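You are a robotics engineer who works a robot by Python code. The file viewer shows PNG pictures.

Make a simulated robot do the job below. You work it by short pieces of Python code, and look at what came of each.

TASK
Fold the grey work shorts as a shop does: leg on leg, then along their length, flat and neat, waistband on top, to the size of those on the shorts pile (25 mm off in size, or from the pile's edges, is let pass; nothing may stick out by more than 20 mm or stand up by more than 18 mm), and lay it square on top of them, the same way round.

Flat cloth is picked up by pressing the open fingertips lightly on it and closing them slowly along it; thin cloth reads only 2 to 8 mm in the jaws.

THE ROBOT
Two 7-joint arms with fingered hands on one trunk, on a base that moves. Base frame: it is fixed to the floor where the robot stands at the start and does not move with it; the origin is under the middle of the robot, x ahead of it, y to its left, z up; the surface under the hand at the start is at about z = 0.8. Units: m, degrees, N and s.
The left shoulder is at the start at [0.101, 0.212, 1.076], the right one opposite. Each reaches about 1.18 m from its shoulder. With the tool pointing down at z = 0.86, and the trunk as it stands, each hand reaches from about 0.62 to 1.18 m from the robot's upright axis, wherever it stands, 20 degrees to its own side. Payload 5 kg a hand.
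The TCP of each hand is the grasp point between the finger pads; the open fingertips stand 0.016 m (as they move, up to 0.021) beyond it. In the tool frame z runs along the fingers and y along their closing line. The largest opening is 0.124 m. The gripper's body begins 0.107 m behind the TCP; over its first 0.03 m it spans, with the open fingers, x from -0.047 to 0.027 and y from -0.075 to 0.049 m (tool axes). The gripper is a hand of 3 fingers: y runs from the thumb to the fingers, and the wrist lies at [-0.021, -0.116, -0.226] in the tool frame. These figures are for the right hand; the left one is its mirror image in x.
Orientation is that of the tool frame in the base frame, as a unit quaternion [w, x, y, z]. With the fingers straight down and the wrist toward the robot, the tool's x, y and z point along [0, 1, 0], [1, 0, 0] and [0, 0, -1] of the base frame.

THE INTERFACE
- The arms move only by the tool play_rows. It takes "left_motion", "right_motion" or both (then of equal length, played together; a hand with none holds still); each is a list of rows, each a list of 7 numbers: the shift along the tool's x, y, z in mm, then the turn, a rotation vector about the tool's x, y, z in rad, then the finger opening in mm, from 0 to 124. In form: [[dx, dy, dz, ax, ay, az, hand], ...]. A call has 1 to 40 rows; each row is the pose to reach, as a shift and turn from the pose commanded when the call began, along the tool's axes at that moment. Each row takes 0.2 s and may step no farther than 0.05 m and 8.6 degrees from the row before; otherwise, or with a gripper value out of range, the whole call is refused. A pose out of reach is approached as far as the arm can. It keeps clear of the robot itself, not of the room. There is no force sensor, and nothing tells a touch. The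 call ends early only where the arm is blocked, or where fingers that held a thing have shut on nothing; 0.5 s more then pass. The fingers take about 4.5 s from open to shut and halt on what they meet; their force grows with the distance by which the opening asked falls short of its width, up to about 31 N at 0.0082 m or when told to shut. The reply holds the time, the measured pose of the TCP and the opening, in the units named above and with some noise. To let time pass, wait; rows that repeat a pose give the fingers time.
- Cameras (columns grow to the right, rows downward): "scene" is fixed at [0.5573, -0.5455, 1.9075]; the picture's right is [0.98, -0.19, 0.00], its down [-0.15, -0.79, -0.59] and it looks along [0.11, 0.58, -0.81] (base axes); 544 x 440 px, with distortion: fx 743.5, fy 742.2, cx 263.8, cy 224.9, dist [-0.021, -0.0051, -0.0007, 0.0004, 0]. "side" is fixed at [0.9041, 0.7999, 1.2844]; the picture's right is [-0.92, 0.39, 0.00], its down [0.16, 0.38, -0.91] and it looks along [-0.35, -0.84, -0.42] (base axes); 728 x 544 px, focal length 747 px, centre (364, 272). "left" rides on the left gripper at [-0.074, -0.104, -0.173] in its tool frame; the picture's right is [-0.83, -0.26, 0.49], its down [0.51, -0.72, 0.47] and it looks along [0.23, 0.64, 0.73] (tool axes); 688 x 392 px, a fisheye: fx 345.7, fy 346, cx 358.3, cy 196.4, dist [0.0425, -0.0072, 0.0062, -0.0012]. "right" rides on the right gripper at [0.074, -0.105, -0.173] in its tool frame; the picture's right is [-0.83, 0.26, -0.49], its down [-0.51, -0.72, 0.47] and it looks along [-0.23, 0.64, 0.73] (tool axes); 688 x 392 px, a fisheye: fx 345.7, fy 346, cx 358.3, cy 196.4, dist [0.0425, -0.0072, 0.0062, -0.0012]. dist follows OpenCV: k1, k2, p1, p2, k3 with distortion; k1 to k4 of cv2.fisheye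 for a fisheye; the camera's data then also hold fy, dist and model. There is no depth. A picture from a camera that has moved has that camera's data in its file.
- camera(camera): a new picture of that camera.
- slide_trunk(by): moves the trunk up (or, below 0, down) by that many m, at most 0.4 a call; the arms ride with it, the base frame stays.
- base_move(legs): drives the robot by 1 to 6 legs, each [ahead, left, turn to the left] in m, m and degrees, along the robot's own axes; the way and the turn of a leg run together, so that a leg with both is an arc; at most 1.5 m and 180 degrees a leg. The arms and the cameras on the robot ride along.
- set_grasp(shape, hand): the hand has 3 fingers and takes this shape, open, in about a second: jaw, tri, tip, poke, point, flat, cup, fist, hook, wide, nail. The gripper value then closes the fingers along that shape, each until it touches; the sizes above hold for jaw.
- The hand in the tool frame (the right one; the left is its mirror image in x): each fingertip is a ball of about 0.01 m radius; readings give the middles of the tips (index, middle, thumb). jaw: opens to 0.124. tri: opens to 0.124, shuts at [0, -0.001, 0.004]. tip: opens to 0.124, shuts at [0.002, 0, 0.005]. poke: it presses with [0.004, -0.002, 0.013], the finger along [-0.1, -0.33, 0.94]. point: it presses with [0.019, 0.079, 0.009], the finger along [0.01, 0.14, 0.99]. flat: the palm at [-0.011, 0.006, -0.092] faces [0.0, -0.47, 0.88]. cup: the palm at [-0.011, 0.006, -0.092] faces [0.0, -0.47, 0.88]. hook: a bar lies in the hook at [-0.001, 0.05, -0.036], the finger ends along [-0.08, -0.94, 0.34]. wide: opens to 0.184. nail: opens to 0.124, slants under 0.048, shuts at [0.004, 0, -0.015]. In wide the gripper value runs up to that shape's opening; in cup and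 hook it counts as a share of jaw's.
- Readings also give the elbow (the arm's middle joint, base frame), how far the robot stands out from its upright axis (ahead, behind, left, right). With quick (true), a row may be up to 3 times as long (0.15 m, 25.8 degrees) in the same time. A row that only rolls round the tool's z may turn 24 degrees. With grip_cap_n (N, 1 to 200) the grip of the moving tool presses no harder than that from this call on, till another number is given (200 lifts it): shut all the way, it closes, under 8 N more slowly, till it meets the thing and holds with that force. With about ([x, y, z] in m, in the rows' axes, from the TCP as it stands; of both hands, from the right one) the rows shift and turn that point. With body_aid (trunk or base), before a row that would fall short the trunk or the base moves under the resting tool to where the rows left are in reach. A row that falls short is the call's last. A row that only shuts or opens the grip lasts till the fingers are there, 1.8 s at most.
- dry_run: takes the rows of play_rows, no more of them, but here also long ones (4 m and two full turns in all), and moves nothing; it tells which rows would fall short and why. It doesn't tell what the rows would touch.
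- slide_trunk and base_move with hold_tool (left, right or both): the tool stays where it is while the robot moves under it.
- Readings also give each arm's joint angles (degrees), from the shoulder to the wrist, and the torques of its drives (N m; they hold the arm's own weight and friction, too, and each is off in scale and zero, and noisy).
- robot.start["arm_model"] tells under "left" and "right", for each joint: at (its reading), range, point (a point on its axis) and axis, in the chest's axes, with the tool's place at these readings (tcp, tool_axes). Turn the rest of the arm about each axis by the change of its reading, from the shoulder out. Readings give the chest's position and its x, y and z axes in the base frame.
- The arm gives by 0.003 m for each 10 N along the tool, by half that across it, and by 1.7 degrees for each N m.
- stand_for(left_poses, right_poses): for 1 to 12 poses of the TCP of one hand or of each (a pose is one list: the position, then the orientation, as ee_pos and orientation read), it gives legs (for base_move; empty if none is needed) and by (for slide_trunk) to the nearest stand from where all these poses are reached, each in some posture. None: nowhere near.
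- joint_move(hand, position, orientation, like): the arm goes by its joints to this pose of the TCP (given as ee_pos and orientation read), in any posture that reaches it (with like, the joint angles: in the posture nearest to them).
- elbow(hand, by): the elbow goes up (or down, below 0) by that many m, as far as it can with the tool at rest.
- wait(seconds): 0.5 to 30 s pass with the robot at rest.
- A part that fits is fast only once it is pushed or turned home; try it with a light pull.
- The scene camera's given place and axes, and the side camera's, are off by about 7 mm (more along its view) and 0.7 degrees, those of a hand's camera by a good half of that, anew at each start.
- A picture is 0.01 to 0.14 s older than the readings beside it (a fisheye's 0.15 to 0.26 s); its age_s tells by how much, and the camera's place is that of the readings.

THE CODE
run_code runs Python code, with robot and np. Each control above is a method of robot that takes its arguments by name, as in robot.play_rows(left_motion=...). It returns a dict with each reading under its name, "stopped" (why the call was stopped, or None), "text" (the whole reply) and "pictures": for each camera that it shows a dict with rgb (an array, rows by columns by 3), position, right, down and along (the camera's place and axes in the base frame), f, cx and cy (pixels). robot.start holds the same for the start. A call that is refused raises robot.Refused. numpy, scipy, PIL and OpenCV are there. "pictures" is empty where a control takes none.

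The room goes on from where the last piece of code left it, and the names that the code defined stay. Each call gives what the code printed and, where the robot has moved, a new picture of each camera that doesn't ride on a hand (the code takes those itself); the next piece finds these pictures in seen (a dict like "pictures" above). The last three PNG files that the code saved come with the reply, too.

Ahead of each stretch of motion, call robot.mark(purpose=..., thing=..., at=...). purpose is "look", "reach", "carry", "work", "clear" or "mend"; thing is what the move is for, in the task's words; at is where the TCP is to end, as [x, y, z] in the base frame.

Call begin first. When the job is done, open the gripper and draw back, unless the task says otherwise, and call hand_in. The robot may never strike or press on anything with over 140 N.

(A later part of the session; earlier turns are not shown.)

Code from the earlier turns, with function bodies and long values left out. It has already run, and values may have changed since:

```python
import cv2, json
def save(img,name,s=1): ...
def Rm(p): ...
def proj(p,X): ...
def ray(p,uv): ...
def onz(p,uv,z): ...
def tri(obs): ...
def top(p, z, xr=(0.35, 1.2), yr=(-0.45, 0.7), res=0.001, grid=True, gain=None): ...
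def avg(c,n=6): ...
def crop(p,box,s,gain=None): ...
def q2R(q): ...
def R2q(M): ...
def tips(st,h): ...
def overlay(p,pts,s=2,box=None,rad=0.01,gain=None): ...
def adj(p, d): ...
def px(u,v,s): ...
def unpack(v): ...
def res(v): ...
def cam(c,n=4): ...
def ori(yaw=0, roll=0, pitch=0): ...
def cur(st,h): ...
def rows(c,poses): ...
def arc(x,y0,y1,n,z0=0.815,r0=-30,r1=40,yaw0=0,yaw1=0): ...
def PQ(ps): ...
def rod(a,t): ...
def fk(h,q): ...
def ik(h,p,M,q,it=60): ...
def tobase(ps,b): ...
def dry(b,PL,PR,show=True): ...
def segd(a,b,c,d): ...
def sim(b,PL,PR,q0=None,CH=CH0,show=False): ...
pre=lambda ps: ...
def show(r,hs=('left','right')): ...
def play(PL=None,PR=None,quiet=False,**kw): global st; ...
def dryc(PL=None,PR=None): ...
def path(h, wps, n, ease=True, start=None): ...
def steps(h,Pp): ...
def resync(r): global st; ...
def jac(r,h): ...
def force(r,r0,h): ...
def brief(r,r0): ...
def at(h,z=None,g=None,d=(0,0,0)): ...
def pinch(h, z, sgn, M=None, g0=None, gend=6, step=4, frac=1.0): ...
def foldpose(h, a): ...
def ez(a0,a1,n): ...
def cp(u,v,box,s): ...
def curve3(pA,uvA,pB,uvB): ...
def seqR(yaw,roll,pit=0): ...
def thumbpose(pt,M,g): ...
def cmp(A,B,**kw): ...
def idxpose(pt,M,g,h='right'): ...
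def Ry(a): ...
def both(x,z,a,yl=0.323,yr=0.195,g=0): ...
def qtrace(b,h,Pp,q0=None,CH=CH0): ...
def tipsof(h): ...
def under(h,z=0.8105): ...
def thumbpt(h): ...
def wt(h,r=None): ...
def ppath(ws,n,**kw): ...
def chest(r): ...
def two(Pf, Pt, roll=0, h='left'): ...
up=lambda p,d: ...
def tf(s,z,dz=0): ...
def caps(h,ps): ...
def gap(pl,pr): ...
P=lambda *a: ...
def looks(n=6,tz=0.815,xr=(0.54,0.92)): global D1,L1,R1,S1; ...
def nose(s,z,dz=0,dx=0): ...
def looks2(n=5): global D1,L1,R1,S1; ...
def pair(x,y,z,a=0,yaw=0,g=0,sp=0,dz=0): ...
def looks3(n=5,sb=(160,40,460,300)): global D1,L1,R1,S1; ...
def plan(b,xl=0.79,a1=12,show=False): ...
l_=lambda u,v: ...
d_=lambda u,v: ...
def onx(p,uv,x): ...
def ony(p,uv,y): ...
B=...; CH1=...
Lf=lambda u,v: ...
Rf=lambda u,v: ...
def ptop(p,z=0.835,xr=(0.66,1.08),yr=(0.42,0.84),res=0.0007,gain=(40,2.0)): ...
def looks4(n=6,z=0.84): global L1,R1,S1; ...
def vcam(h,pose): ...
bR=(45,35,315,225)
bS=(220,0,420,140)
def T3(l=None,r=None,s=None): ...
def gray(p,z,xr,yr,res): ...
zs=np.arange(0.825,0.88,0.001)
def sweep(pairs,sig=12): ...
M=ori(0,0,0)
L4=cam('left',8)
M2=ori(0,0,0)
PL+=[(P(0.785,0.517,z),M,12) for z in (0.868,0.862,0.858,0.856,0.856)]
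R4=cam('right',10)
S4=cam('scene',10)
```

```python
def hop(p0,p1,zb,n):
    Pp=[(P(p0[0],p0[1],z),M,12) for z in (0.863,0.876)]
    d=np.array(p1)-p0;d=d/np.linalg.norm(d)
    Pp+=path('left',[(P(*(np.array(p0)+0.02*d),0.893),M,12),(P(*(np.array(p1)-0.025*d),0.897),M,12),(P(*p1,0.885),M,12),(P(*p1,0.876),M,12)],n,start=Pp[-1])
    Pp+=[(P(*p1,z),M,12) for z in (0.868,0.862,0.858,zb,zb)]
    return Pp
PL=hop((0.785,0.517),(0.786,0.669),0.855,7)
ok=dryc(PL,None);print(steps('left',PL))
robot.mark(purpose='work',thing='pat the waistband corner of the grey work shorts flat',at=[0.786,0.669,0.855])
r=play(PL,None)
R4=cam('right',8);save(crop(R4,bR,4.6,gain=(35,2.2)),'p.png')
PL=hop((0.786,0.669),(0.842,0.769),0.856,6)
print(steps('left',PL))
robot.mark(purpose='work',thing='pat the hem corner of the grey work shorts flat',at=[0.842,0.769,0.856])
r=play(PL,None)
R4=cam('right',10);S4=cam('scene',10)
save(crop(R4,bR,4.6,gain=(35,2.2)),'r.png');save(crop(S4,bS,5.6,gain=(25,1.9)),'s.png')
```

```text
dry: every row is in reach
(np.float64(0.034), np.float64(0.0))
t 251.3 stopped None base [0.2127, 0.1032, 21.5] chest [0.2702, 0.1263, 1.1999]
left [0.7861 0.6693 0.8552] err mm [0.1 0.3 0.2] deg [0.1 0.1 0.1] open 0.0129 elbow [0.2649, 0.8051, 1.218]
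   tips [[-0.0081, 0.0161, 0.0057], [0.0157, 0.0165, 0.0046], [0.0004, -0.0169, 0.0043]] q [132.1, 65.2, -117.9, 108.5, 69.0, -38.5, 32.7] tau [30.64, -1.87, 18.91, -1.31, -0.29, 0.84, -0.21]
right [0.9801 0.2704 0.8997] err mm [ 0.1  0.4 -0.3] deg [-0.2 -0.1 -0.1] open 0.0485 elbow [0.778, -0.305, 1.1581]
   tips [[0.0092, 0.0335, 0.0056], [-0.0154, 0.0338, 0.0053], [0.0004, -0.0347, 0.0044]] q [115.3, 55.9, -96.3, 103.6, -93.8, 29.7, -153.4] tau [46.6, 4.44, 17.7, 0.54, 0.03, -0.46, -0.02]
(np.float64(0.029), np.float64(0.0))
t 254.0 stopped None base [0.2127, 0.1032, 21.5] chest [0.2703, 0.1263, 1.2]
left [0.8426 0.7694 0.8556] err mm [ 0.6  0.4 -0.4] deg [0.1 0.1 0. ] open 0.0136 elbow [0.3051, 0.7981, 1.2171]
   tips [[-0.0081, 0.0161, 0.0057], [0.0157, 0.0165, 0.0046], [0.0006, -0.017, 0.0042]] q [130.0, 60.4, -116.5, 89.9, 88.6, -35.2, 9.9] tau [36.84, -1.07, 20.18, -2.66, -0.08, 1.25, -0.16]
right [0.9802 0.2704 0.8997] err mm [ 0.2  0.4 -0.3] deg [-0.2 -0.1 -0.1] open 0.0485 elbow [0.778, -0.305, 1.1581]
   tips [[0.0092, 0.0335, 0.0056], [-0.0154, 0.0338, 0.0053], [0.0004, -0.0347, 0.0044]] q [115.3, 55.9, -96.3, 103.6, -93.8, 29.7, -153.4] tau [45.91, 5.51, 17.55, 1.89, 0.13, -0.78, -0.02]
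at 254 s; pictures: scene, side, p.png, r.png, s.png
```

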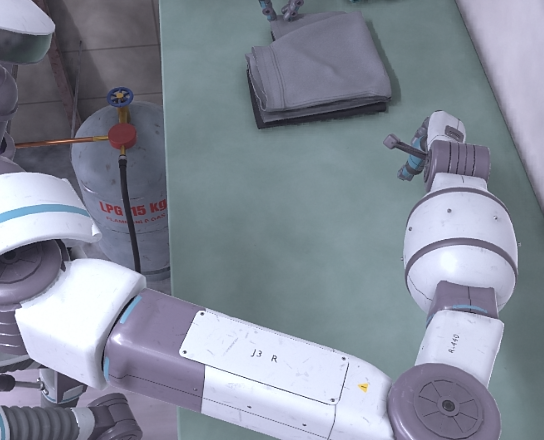

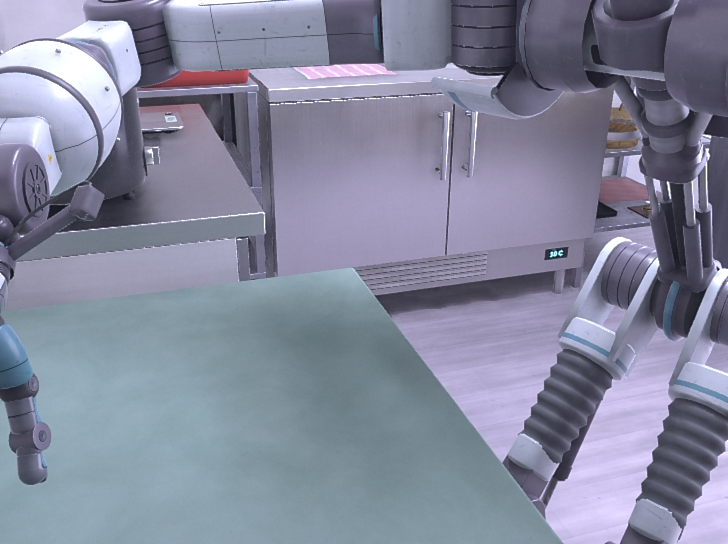

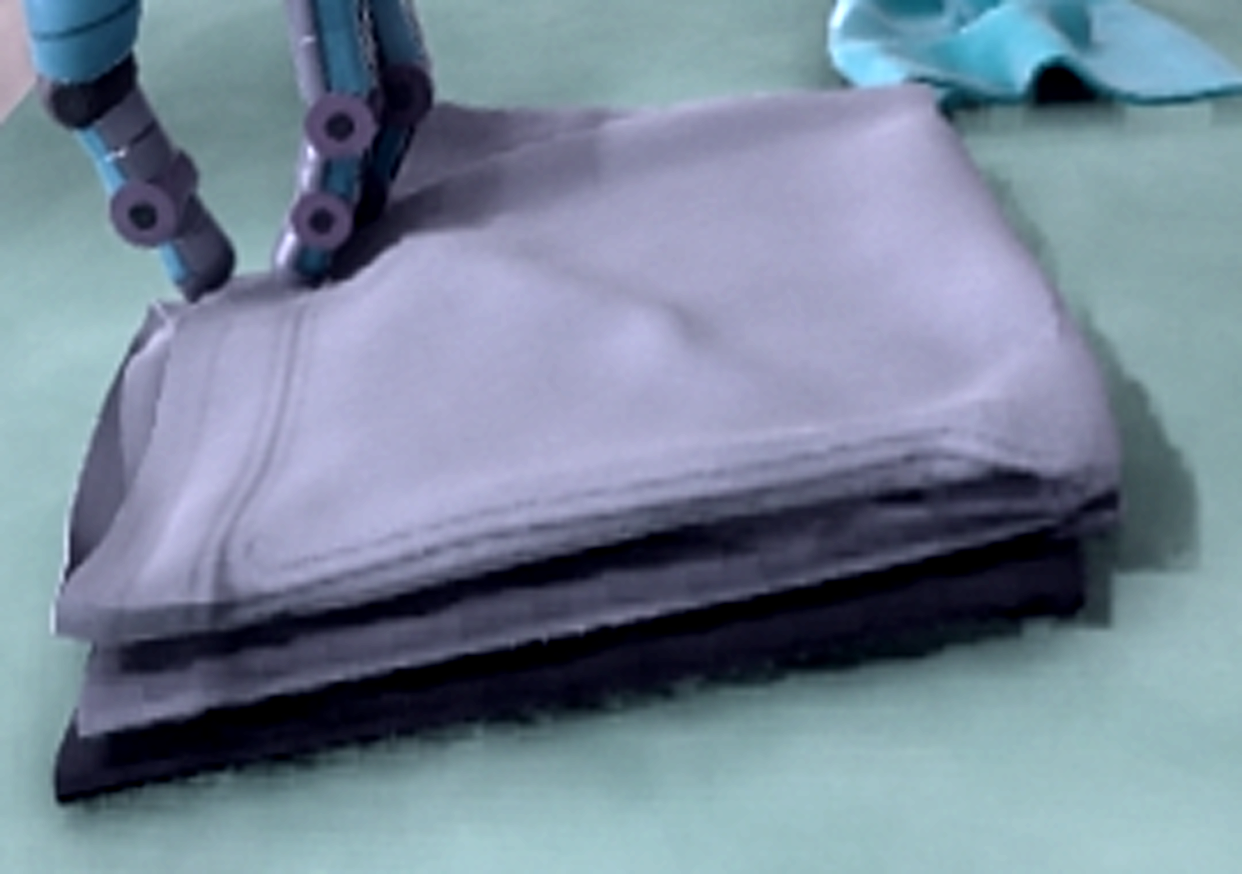

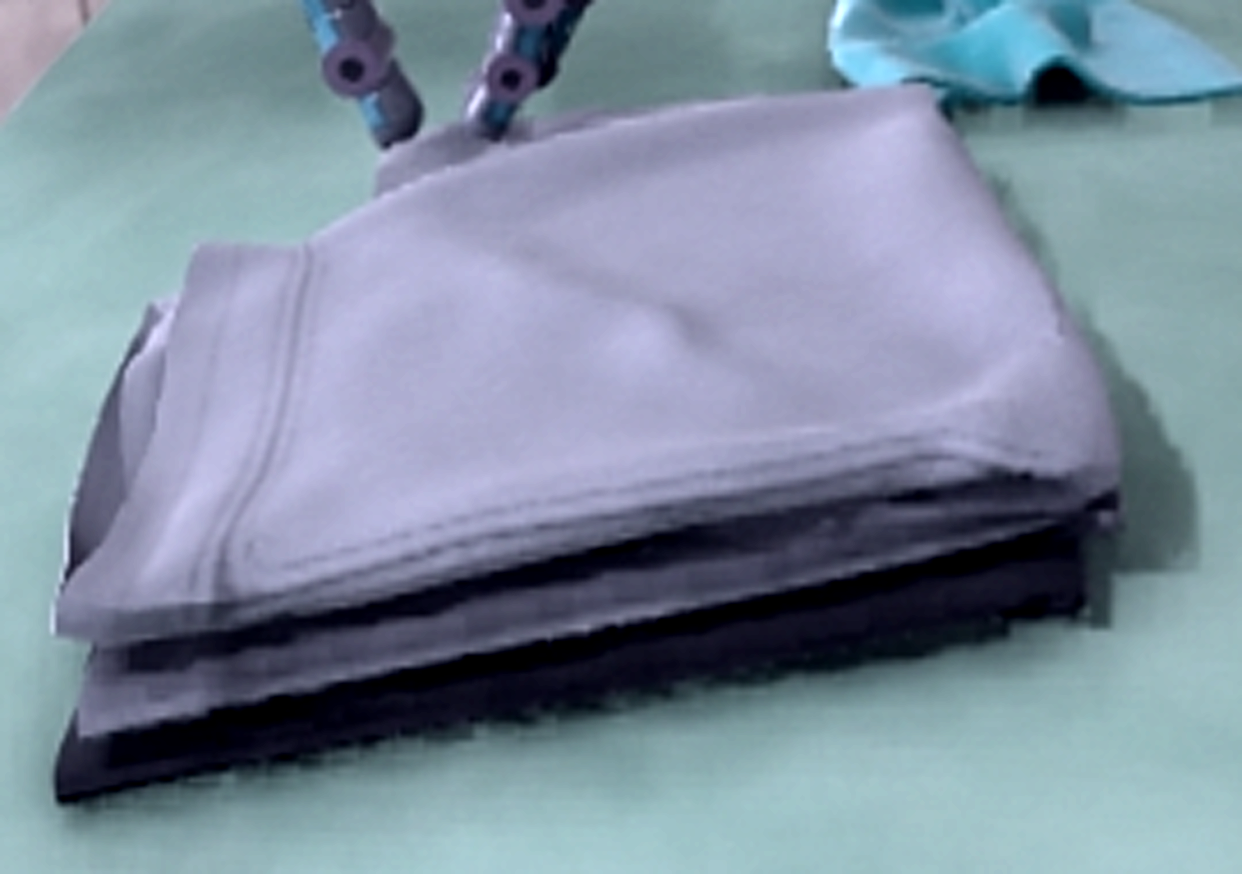

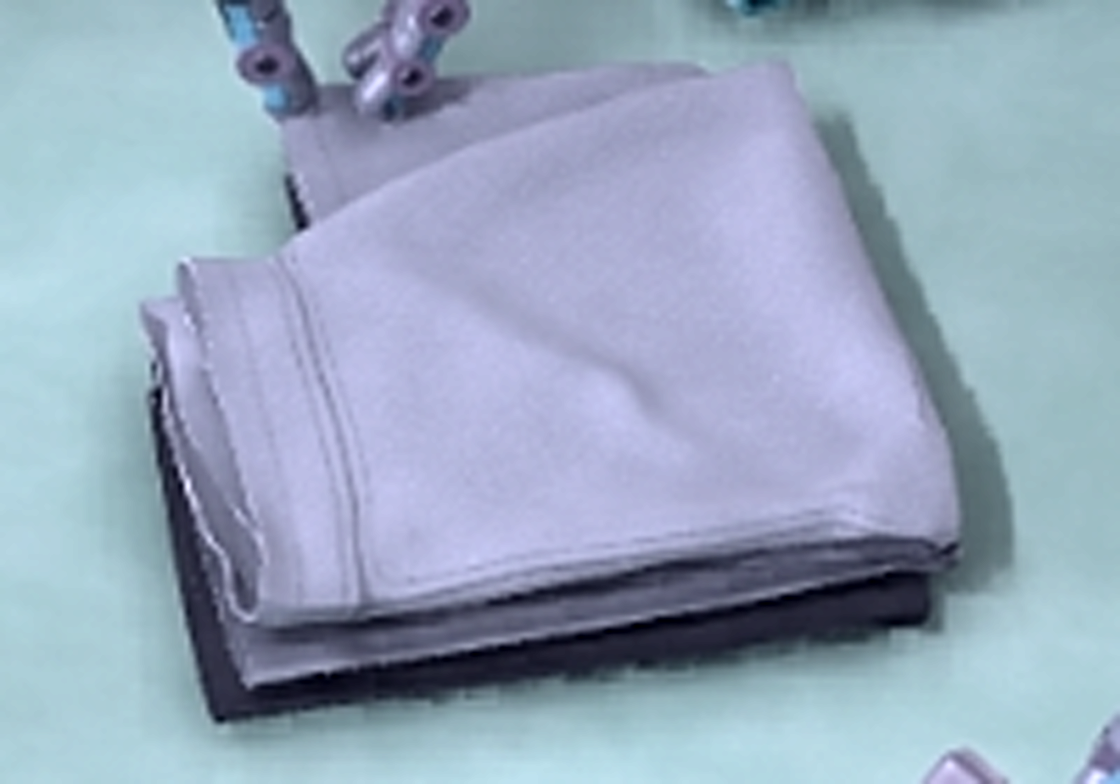

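```python
PL=[(P(0.842,0.769,z),M,12) for z in (0.863,0.876)]
pl=(P(0.805,0.775,1.0),ori(-8,0,-6),56)
PL+=path('left',[(P(0.838,0.77,0.92),ori(-1,0,-1),28),pl],8,start=PL[-1])
ok=dryc(PL,None);print(steps('left',PL));qtrace(B,'left',PL[-1:],CH=CH1)
robot.mark(purpose='clear',thing='folded grey work shorts on the shorts pile',at=[0.805,0.775,1.0])
r=play(PL,None)
R5=cam('right',24);S5=cam('scene',24);L5=cam('left',16)
save(crop(R5,bR,4.6,gain=(35,2.2)),'r.png');save(crop(S5,bS,5.6,gain=(25,1.9)),'s.png');save(ptop(L5,0.848,res=0.0004,xr=(0.70,1.06),yr=(0.45,0.83),gain=(35,2.2)),'t.png')
```

```text
dry: every row is in reach
(np.float64(0.021), np.float64(2.1))
[0.8  0.78 1.  ] e0.000 [114.  64. -75.  90.  89. -68.  -4.] elb [0.28 0.8  1.17] wr [0.72 0.81 1.24]
t 256.5 stopped None base [0.2127, 0.1032, 21.5] chest [0.2701, 0.1263, 1.2001]
left [0.8052 0.7749 0.9991] err mm [ 0.2 -0.1 -0.9] deg [ 0.1  0.1 -0.1] open 0.0506 elbow [0.2749, 0.7999, 1.257]
   tips [[-0.0096, 0.036, 0.0057], [0.0158, 0.037, 0.0047], [0.0003, -0.038, 0.0043]] q [139.6, 63.3, -110.5, 90.1, 101.3, -55.7, -5.7] tau [35.64, -6.56, 20.76, -3.99, 0.28, 0.98, -0.24]
right [0.98   0.2704 0.8997] err mm [-0.   0.4 -0.3] deg [-0.1 -0.  -0.1] open 0.0485 elbow [0.778, -0.305, 1.1581]
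   tips [[0.0092, 0.0335, 0.0056], [-0.0154, 0.0338, 0.0053], [0.0004, -0.0347, 0.0044]] q [115.2, 55.9, -96.3, 103.6, -93.8, 29.7, -153.4] tau [48.66, 4.52, 16.68, 2.11, -0.2, -0.52, -0.02]
at 256 s; pictures: scene, side, r.png, s.png, t.png
```

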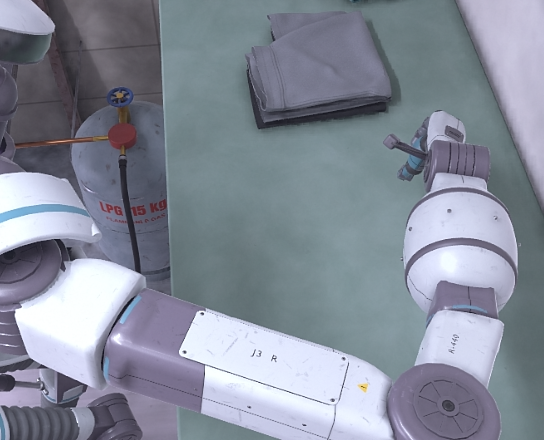

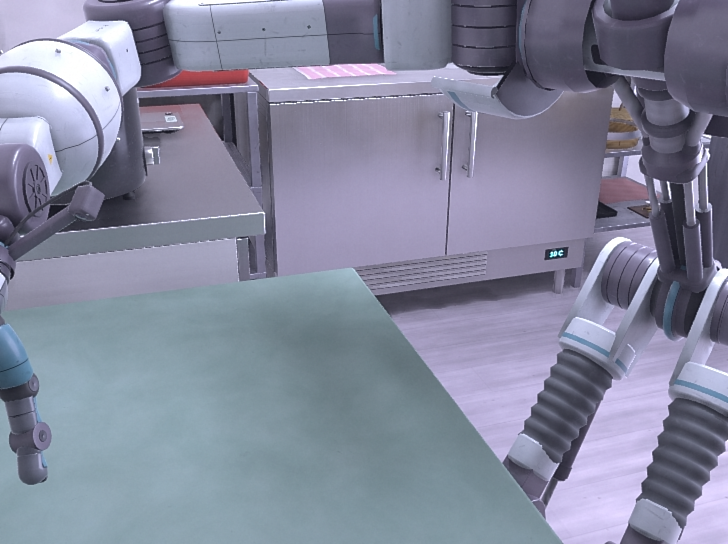

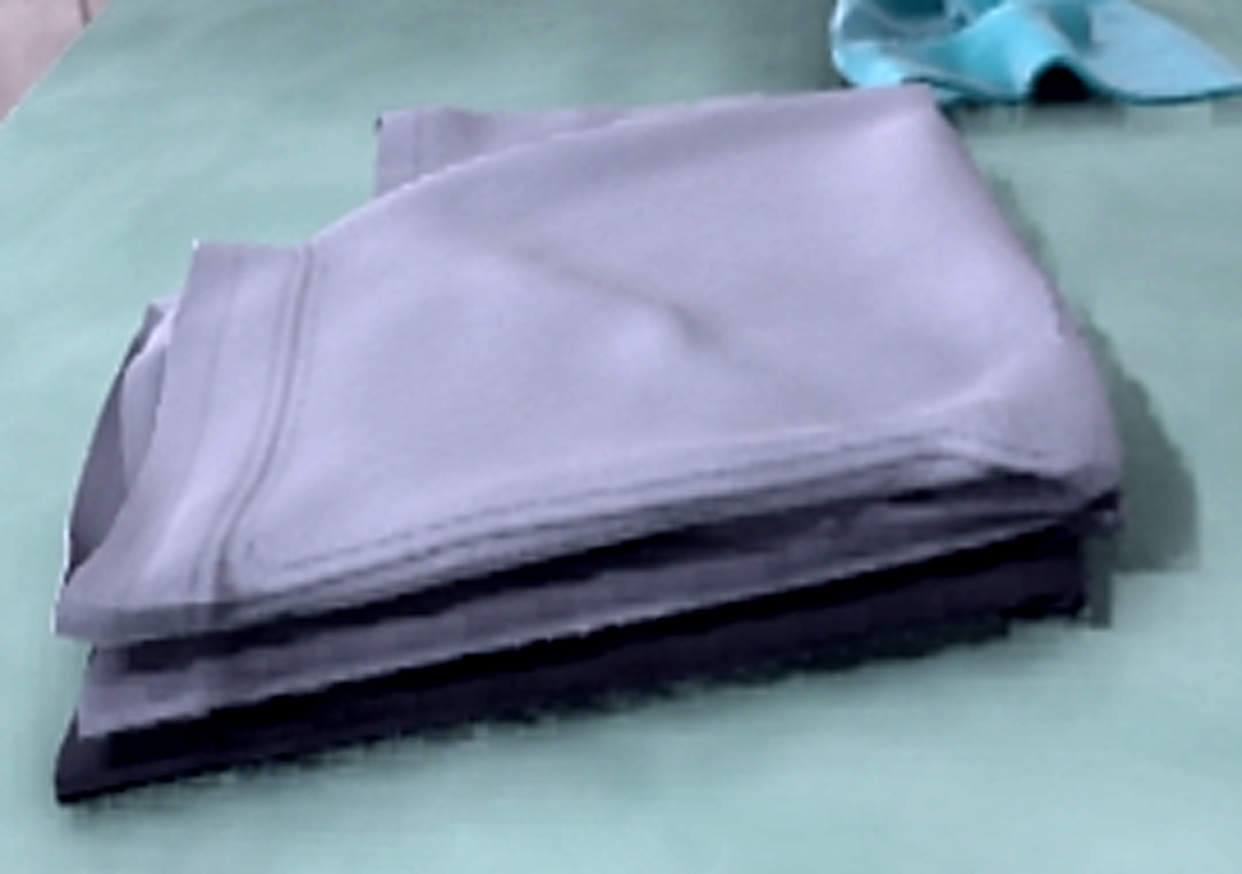

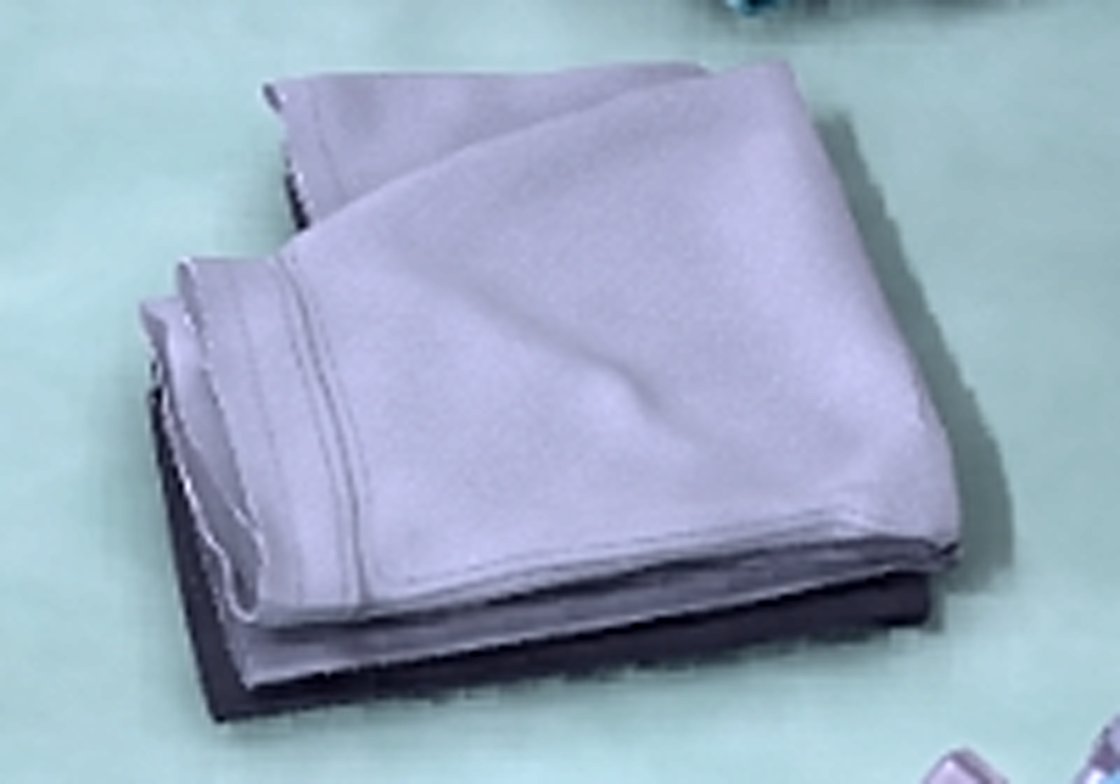

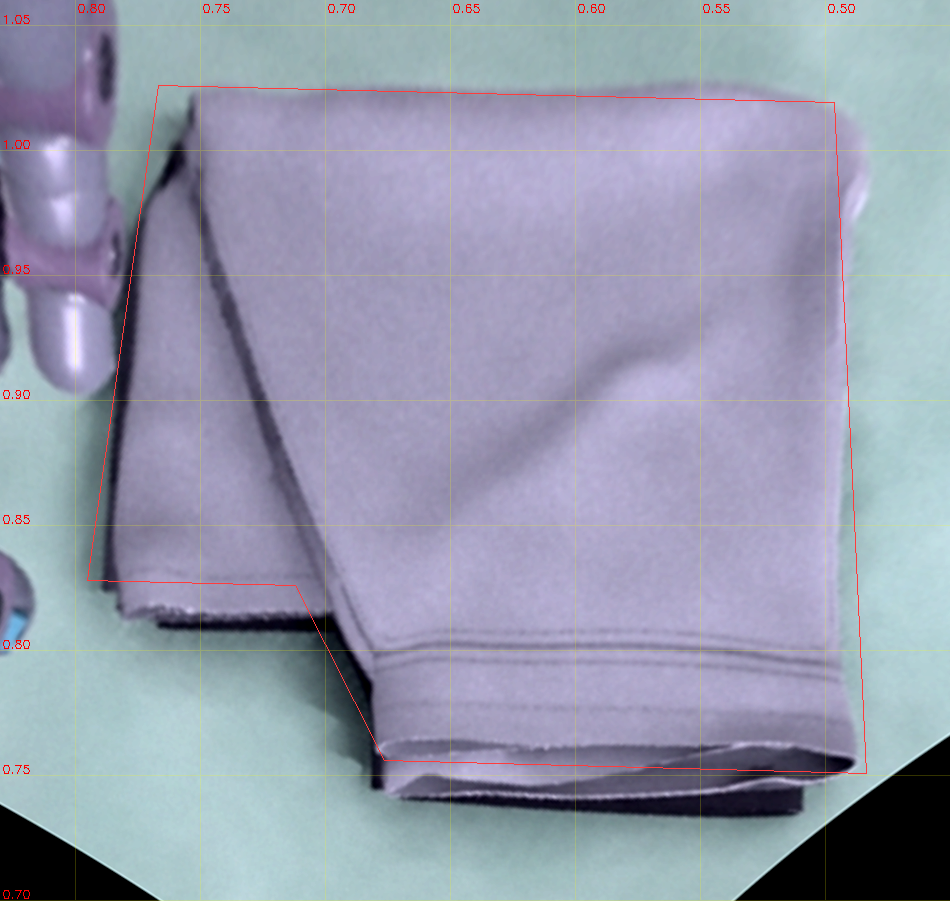

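```python
def tpx(u,v,z=0.848): return proj(L5,np.array([[1.06-v*0.0004,0.83-u*0.0004,z]]))[0]
def T5(l,r,s):
    o=[(L5,tpx(*l)),(R5,cp(*r,bR,4.6)),(S5,cp(*s,bS,5.6))]
    X,e=tri(o);return X.round(3),[v.tolist() for v in e]
for n,a in dict(topbandL=((377,750),(198,244),(185,260)),lowbandL=((390,797),(152,303),(143,302)),loopR=((855,762),(57,625),(248,616)),hem=((122,608),(385,112),(268,85)),kink=((622,358),(678,312),(630,380)),FL=((195,97),(922,86),(780,62)),FR=((866,160),(1110,480),(950,535))).items():
    print(n,T5(*a))
xr,yr=(0.72,1.05),(0.46,0.82)
C=sweep([(L5,R5),(L5,S5)]);Z=zs[C.argmax(0)];Q=C.max(0)
m=np.zeros_like(Q,bool);m[70:270,150:290]=True
print('top surface pct',np.percentile(Z[m&(Q>0.75)],[5,50,95,99]).round(3))
# far crest: tangents from two views
for y in (0.74,0.70,0.63,0.56,0.54,0.52):
    im=top(L5,0.848,(0.98,1.06),(y-0.003,y+0.003),0.0005,grid=False).astype(float).mean(1);g=im[:,1]-im[:,0]
    th=(g[:20].mean()+g[-20:].mean())/2;xa=1.06-0.0005*np.argmax(g<th)
    im=top(S5,0.848,(0.98,1.06),(y+0.005,y+0.011),0.0005,grid=False).astype(float).mean(1);g=im[:,1]-im[:,0]
    th=(g[50:58].mean()+g[-20:].mean())/2;xb=1.06-0.0005*np.argmax(g<th)
    print(y,round(xa,4),round(xb,4))
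s0=robot.start['pictures']['scene']['rgb'];s1=robot.camera(camera='scene')['pictures']['scene']['rgb']
save(cv2.resize(np.hstack([s0,s1]),None,fx=1.3,fy=1.3,interpolation=cv2.INTER_CUBIC),'c.png')
save(np.vstack([crop(L5,(0,0,688,392),1.4,gain=(15,1.6)),crop(R5,(0,0,688,392),1.4,gain=(15,1.6))]),'l.png')
```

```text
topbandL (array([0.763, 0.68 , 0.854]), [[-2.6, -3.1], [-1.0, 0.8], [-1.0, -0.1]])
lowbandL (array([0.745, 0.673, 0.841]), [[-2.6, -2.8], [-0.9, 0.2], [-0.9, 0.3]])
loopR (array([0.754, 0.491, 0.852]), [[0.0, 0.6], [-0.8, 0.2], [0.6, -0.1]])
hem (array([0.817, 0.781, 0.851]), [[-1.0, -1.1], [-1.0, 1.0], [0.2, -0.4]])
kink (array([0.914, 0.583, 0.853]), [[-0.4, -0.5], [0.0, 0.3], [-0.3, 0.0]])
FL (array([1.02 , 0.752, 0.851]), [[-0.7, -0.2], [-0.5, -0.3], [0.2, 0.7]])
FR (array([1.006, 0.482, 0.847]), [[-4.3, -3.4], [-2.5, 0.1], [-1.4, 2.3]])
top surface pct [0.847 0.853 0.857 0.858]
0.74 1.026 1.025
0.7 1.0245 1.0245
0.63 1.024 1.024
0.56 1.0265 1.0245
0.54 1.027 1.0245
0.52 1.0235 1.023
at 256 s; pictures: c.png, l.png
```

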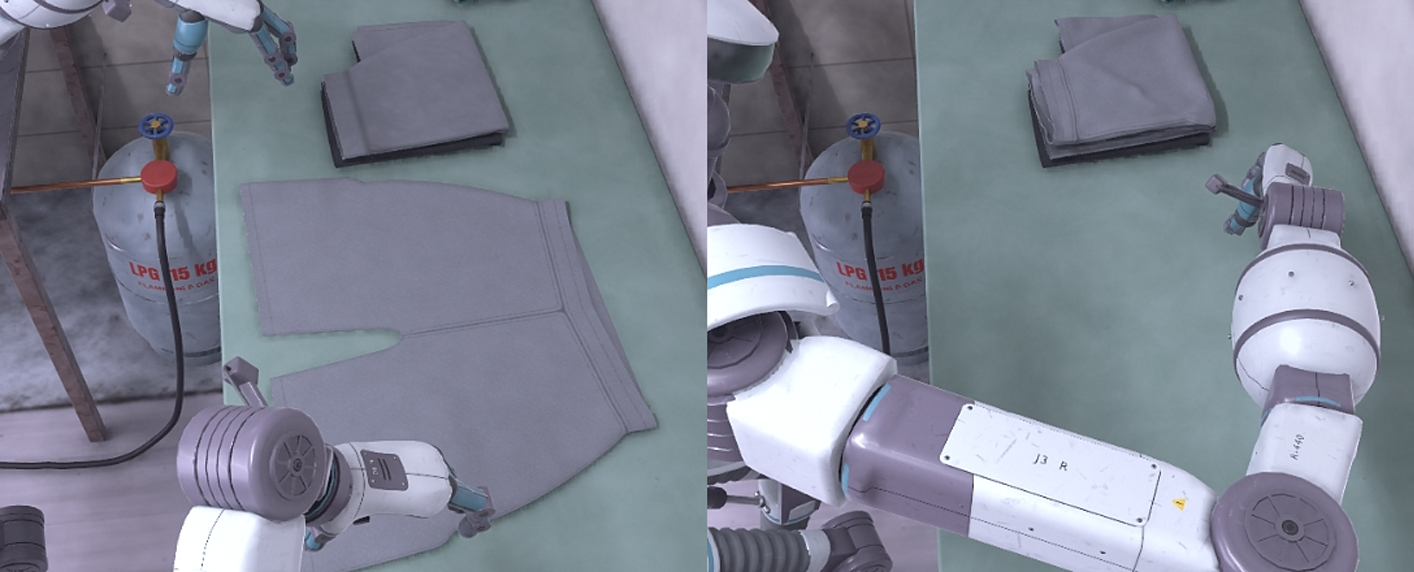

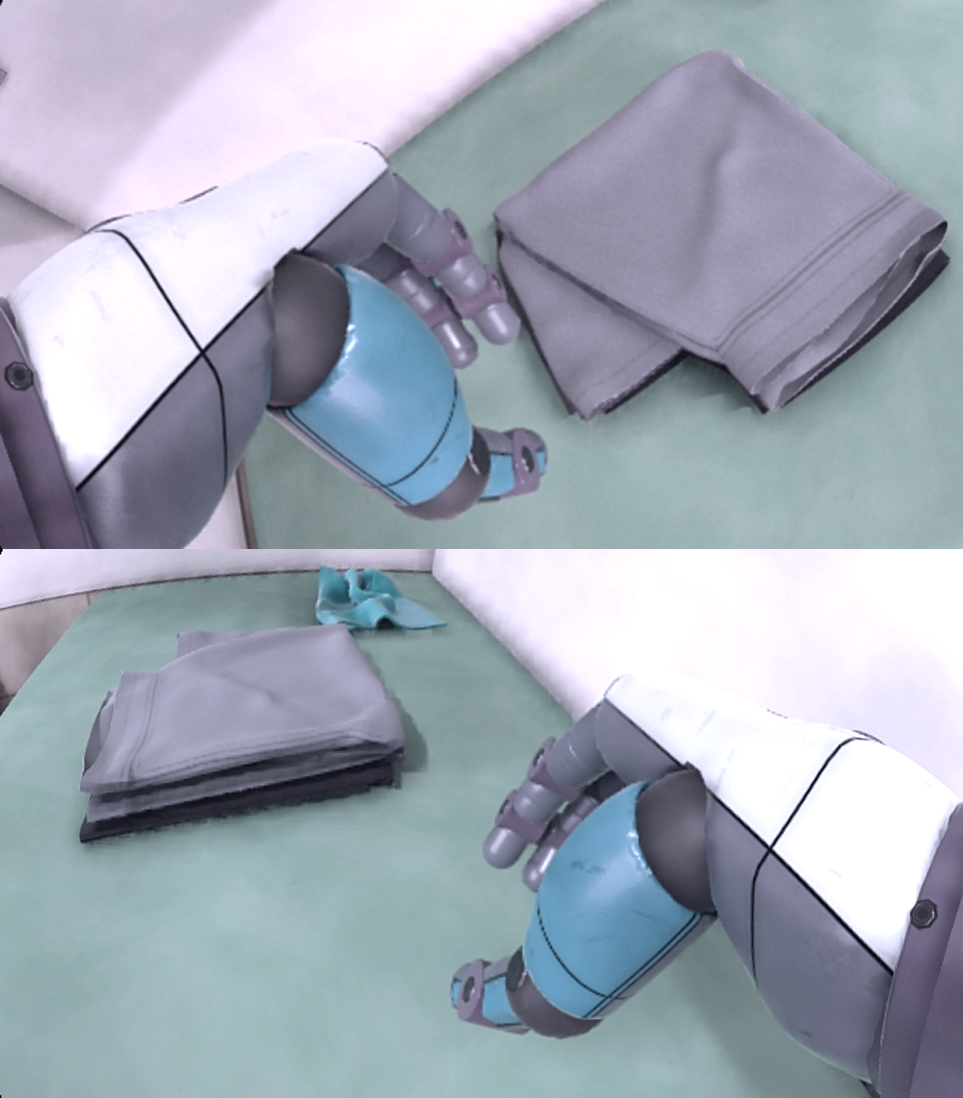

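```python
PL=path('left',[(P(0.796,0.67,0.92),ori(-2,0,-1),22),(P(0.793,0.645,0.888),M,12),(P(0.793,0.645,0.874),M,12)],10)
PL+=[(P(0.793,0.645,z),M,12) for z in (0.866,0.860,0.8565)]
ok=dryc(PL,None);print(steps('left',PL))
robot.mark(purpose='reach',thing='top waistband of the grey work shorts',at=[0.793,0.645,0.8565])
r=play(PL,None)
R6=cam('right',10);S6=cam('scene',16);L6=cam('left',10)
robot.mark(purpose='work',thing='draw the top waistband even with the lower one',at=[0.788,0.645,0.8565])
r=play([(P(x,0.645,0.8565),M,12) for x in (0.7915,0.7895,0.788)],None)
R7=cam('right',10);S7=cam('scene',16);L7=cam('left',10)
xr,yr=(0.72,0.83),(0.47,0.72)
def band(ps,z=0.846): return np.vstack([np.hstack([top(p,z,xr,yr,0.0004,gain=(35,2.3)) for p in row]) for row in ps])
save(band([(L6,L7),(S6,S7),(R6,R7)]),'t.png');save(crop(R7,bR,4.6,gain=(35,2.2)),'r.png')
```

```text
dry: every row is in reach
(np.float64(0.025), np.float64(1.5))
t 259.6 stopped None base [0.2127, 0.1032, 21.5] chest [0.2702, 0.1264, 1.2012]
left [0.7931 0.6453 0.8559] err mm [ 0.1  0.3 -0.6] deg [-0.1  0.2  0. ] open 0.0097 elbow [0.2809, 0.8021, 1.223]
   tips [[-0.0081, 0.0084, 0.003], [0.0154, 0.011, 0.0036], [-0.0007, -0.0081, 0.0008]] q [132.0, 63.3, -118.1, 109.7, 66.6, -39.3, 37.0] tau [32.66, -1.77, 19.55, -1.18, -0.27, 0.98, -0.24]
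right [0.9802 0.2705 0.8994] err mm [ 0.2  0.5 -0.6] deg [-0.3  0.  -0.2] open 0.0485 elbow [0.778, -0.3041, 1.158]
   tips [[0.0092, 0.0335, 0.0056], [-0.0154, 0.0338, 0.0053], [0.0004, -0.0347, 0.0044]] q [115.1, 55.8, -96.3, 103.5, -93.9, 29.6, -153.4] tau [46.84, 4.78, 18.29, 1.03, 0.11, -0.71, -0.07]
t 260.8 stopped None base [0.2127, 0.1032, 21.5] chest [0.2701, 0.1263, 1.2012]
left [0.7886 0.6454 0.856 ] err mm [ 0.6  0.4 -0.5] deg [-0.1  0.2  0. ] open 0.0069 elbow [0.276, 0.803, 1.222]
   tips [[-0.0078, 0.0119, 0.0052], [0.0162, 0.0104, 0.0047], [0.0001, -0.0142, 0.0035]] q [132.0, 63.9, -118.0, 110.3, 66.3, -39.4, 37.0] tau [30.97, -1.35, 18.85, -1.65, -0.22, 0.79, -0.27]
right [0.9802 0.2704 0.8996] err mm [ 0.2  0.4 -0.4] deg [-0.3  0.  -0.2] open 0.0485 elbow [0.778, -0.3041, 1.158]
   tips [[0.0092, 0.0335, 0.0056], [-0.0154, 0.0338, 0.0053], [0.0004, -0.0347, 0.0044]] q [115.1, 55.8, -96.3, 103.5, -93.9, 29.6, -153.5] tau [46.58, 4.24, 18.23, 1.52, 0.1, -0.57, -0.06]
at 261 s; pictures: scene, side, t.png, r.png
```

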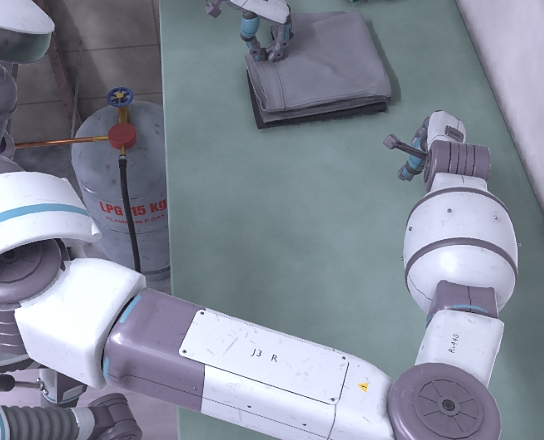

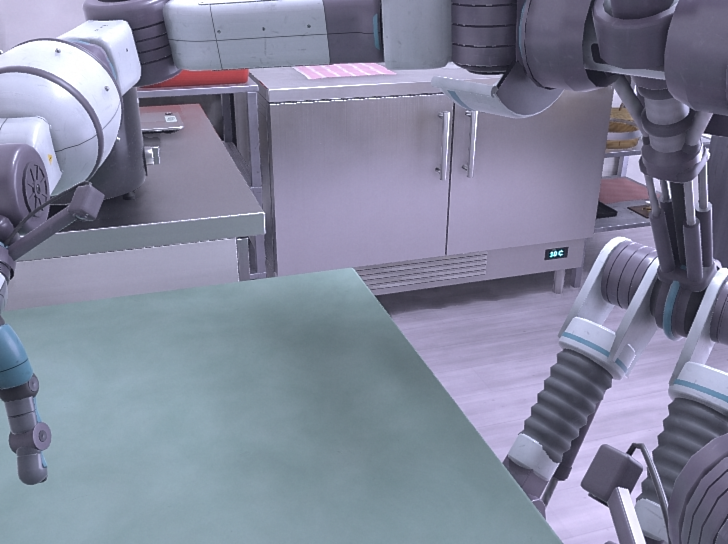

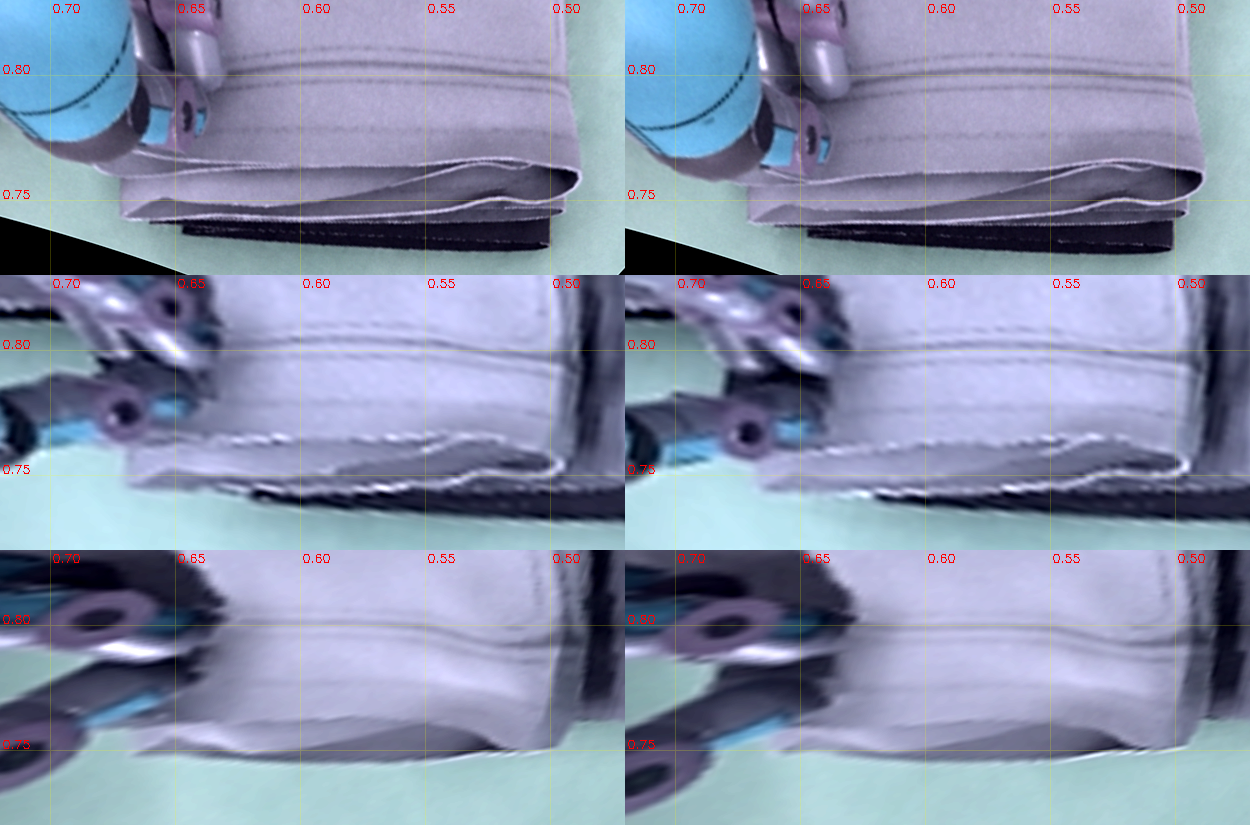

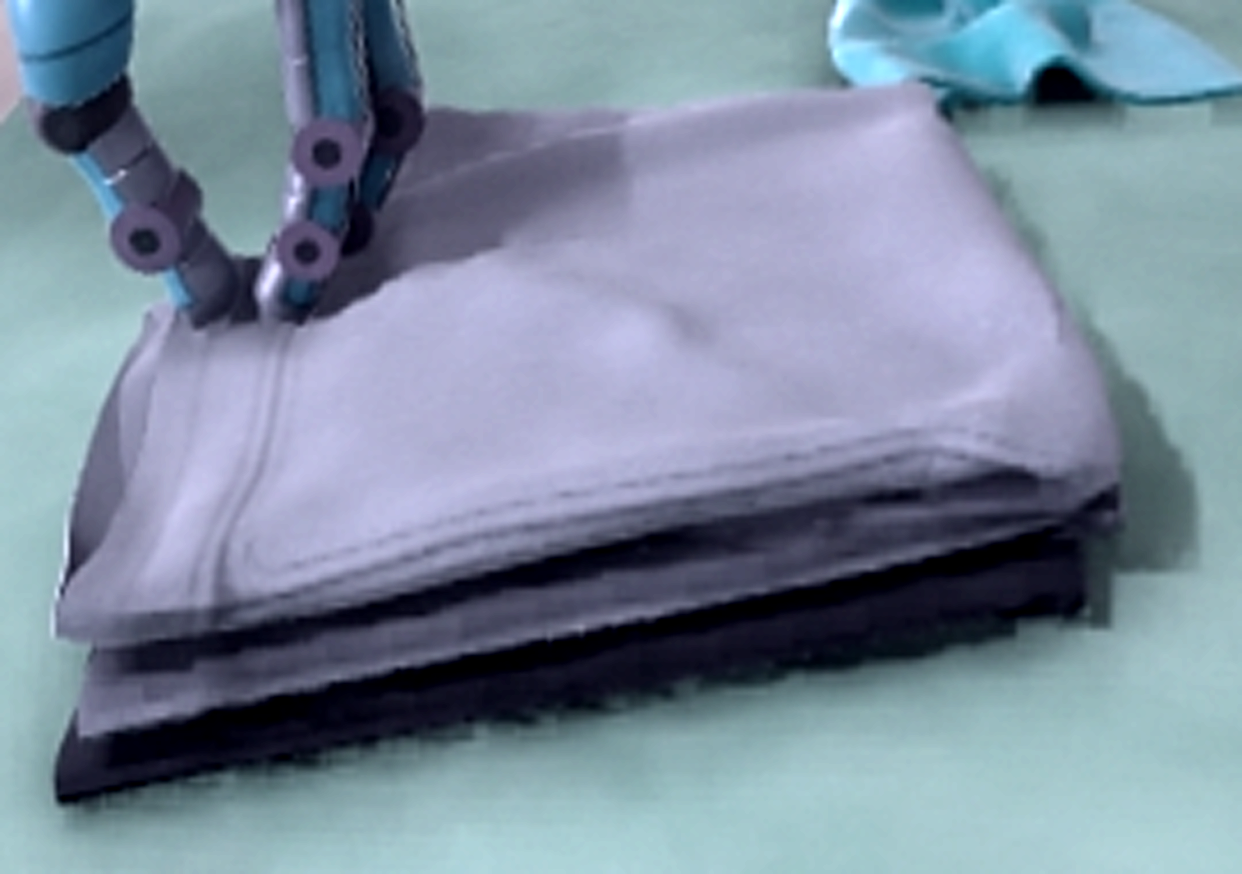

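```python
robot.mark(purpose='work',thing='draw the top waistband even with the lower one',at=[0.782,0.645,0.8565])
r=play([(P(x,0.645,0.8565),M,12) for x in (0.786,0.784,0.782)],None)
R8=cam('right',10);S8=cam('scene',16);L8=cam('left',10)
save(band([(L6,L8),(S6,S8),(R6,R8)]),'t.png');save(crop(R8,bR,4.6,gain=(35,2.2)),'r.png');save(crop(S8,bS,5.6,gain=(25,1.9)),'s.png')
```

```text
t 261.9 stopped None base [0.2127, 0.1032, 21.5] chest [0.2702, 0.1264, 1.2012]
left [0.7829 0.6449 0.8559] err mm [ 0.9 -0.1 -0.6] deg [-0.1  0.2  0. ] open 0.0071 elbow [0.2701, 0.804, 1.221]
   tips [[-0.0078, 0.0119, 0.0052], [0.0162, 0.0104, 0.0047], [0.0001, -0.0142, 0.0035]] q [132.0, 64.6, -117.9, 111.1, 65.9, -39.6, 37.1] tau [31.19, -0.71, 18.7, -0.74, -0.12, 0.58, -0.25]
right [0.9802 0.2704 0.8996] err mm [ 0.2  0.4 -0.4] deg [-0.3  0.  -0.2] open 0.0485 elbow [0.778, -0.3041, 1.158]
   tips [[0.0092, 0.0335, 0.0056], [-0.0154, 0.0338, 0.0053], [0.0004, -0.0347, 0.0044]] q [115.1, 55.8, -96.3, 103.5, -93.9, 29.6, -153.5] tau [47.51, 4.77, 17.07, 0.4, 0.01, -0.75, 0.02]
at 262 s; pictures: scene, side, t.png, r.png, s.png
```

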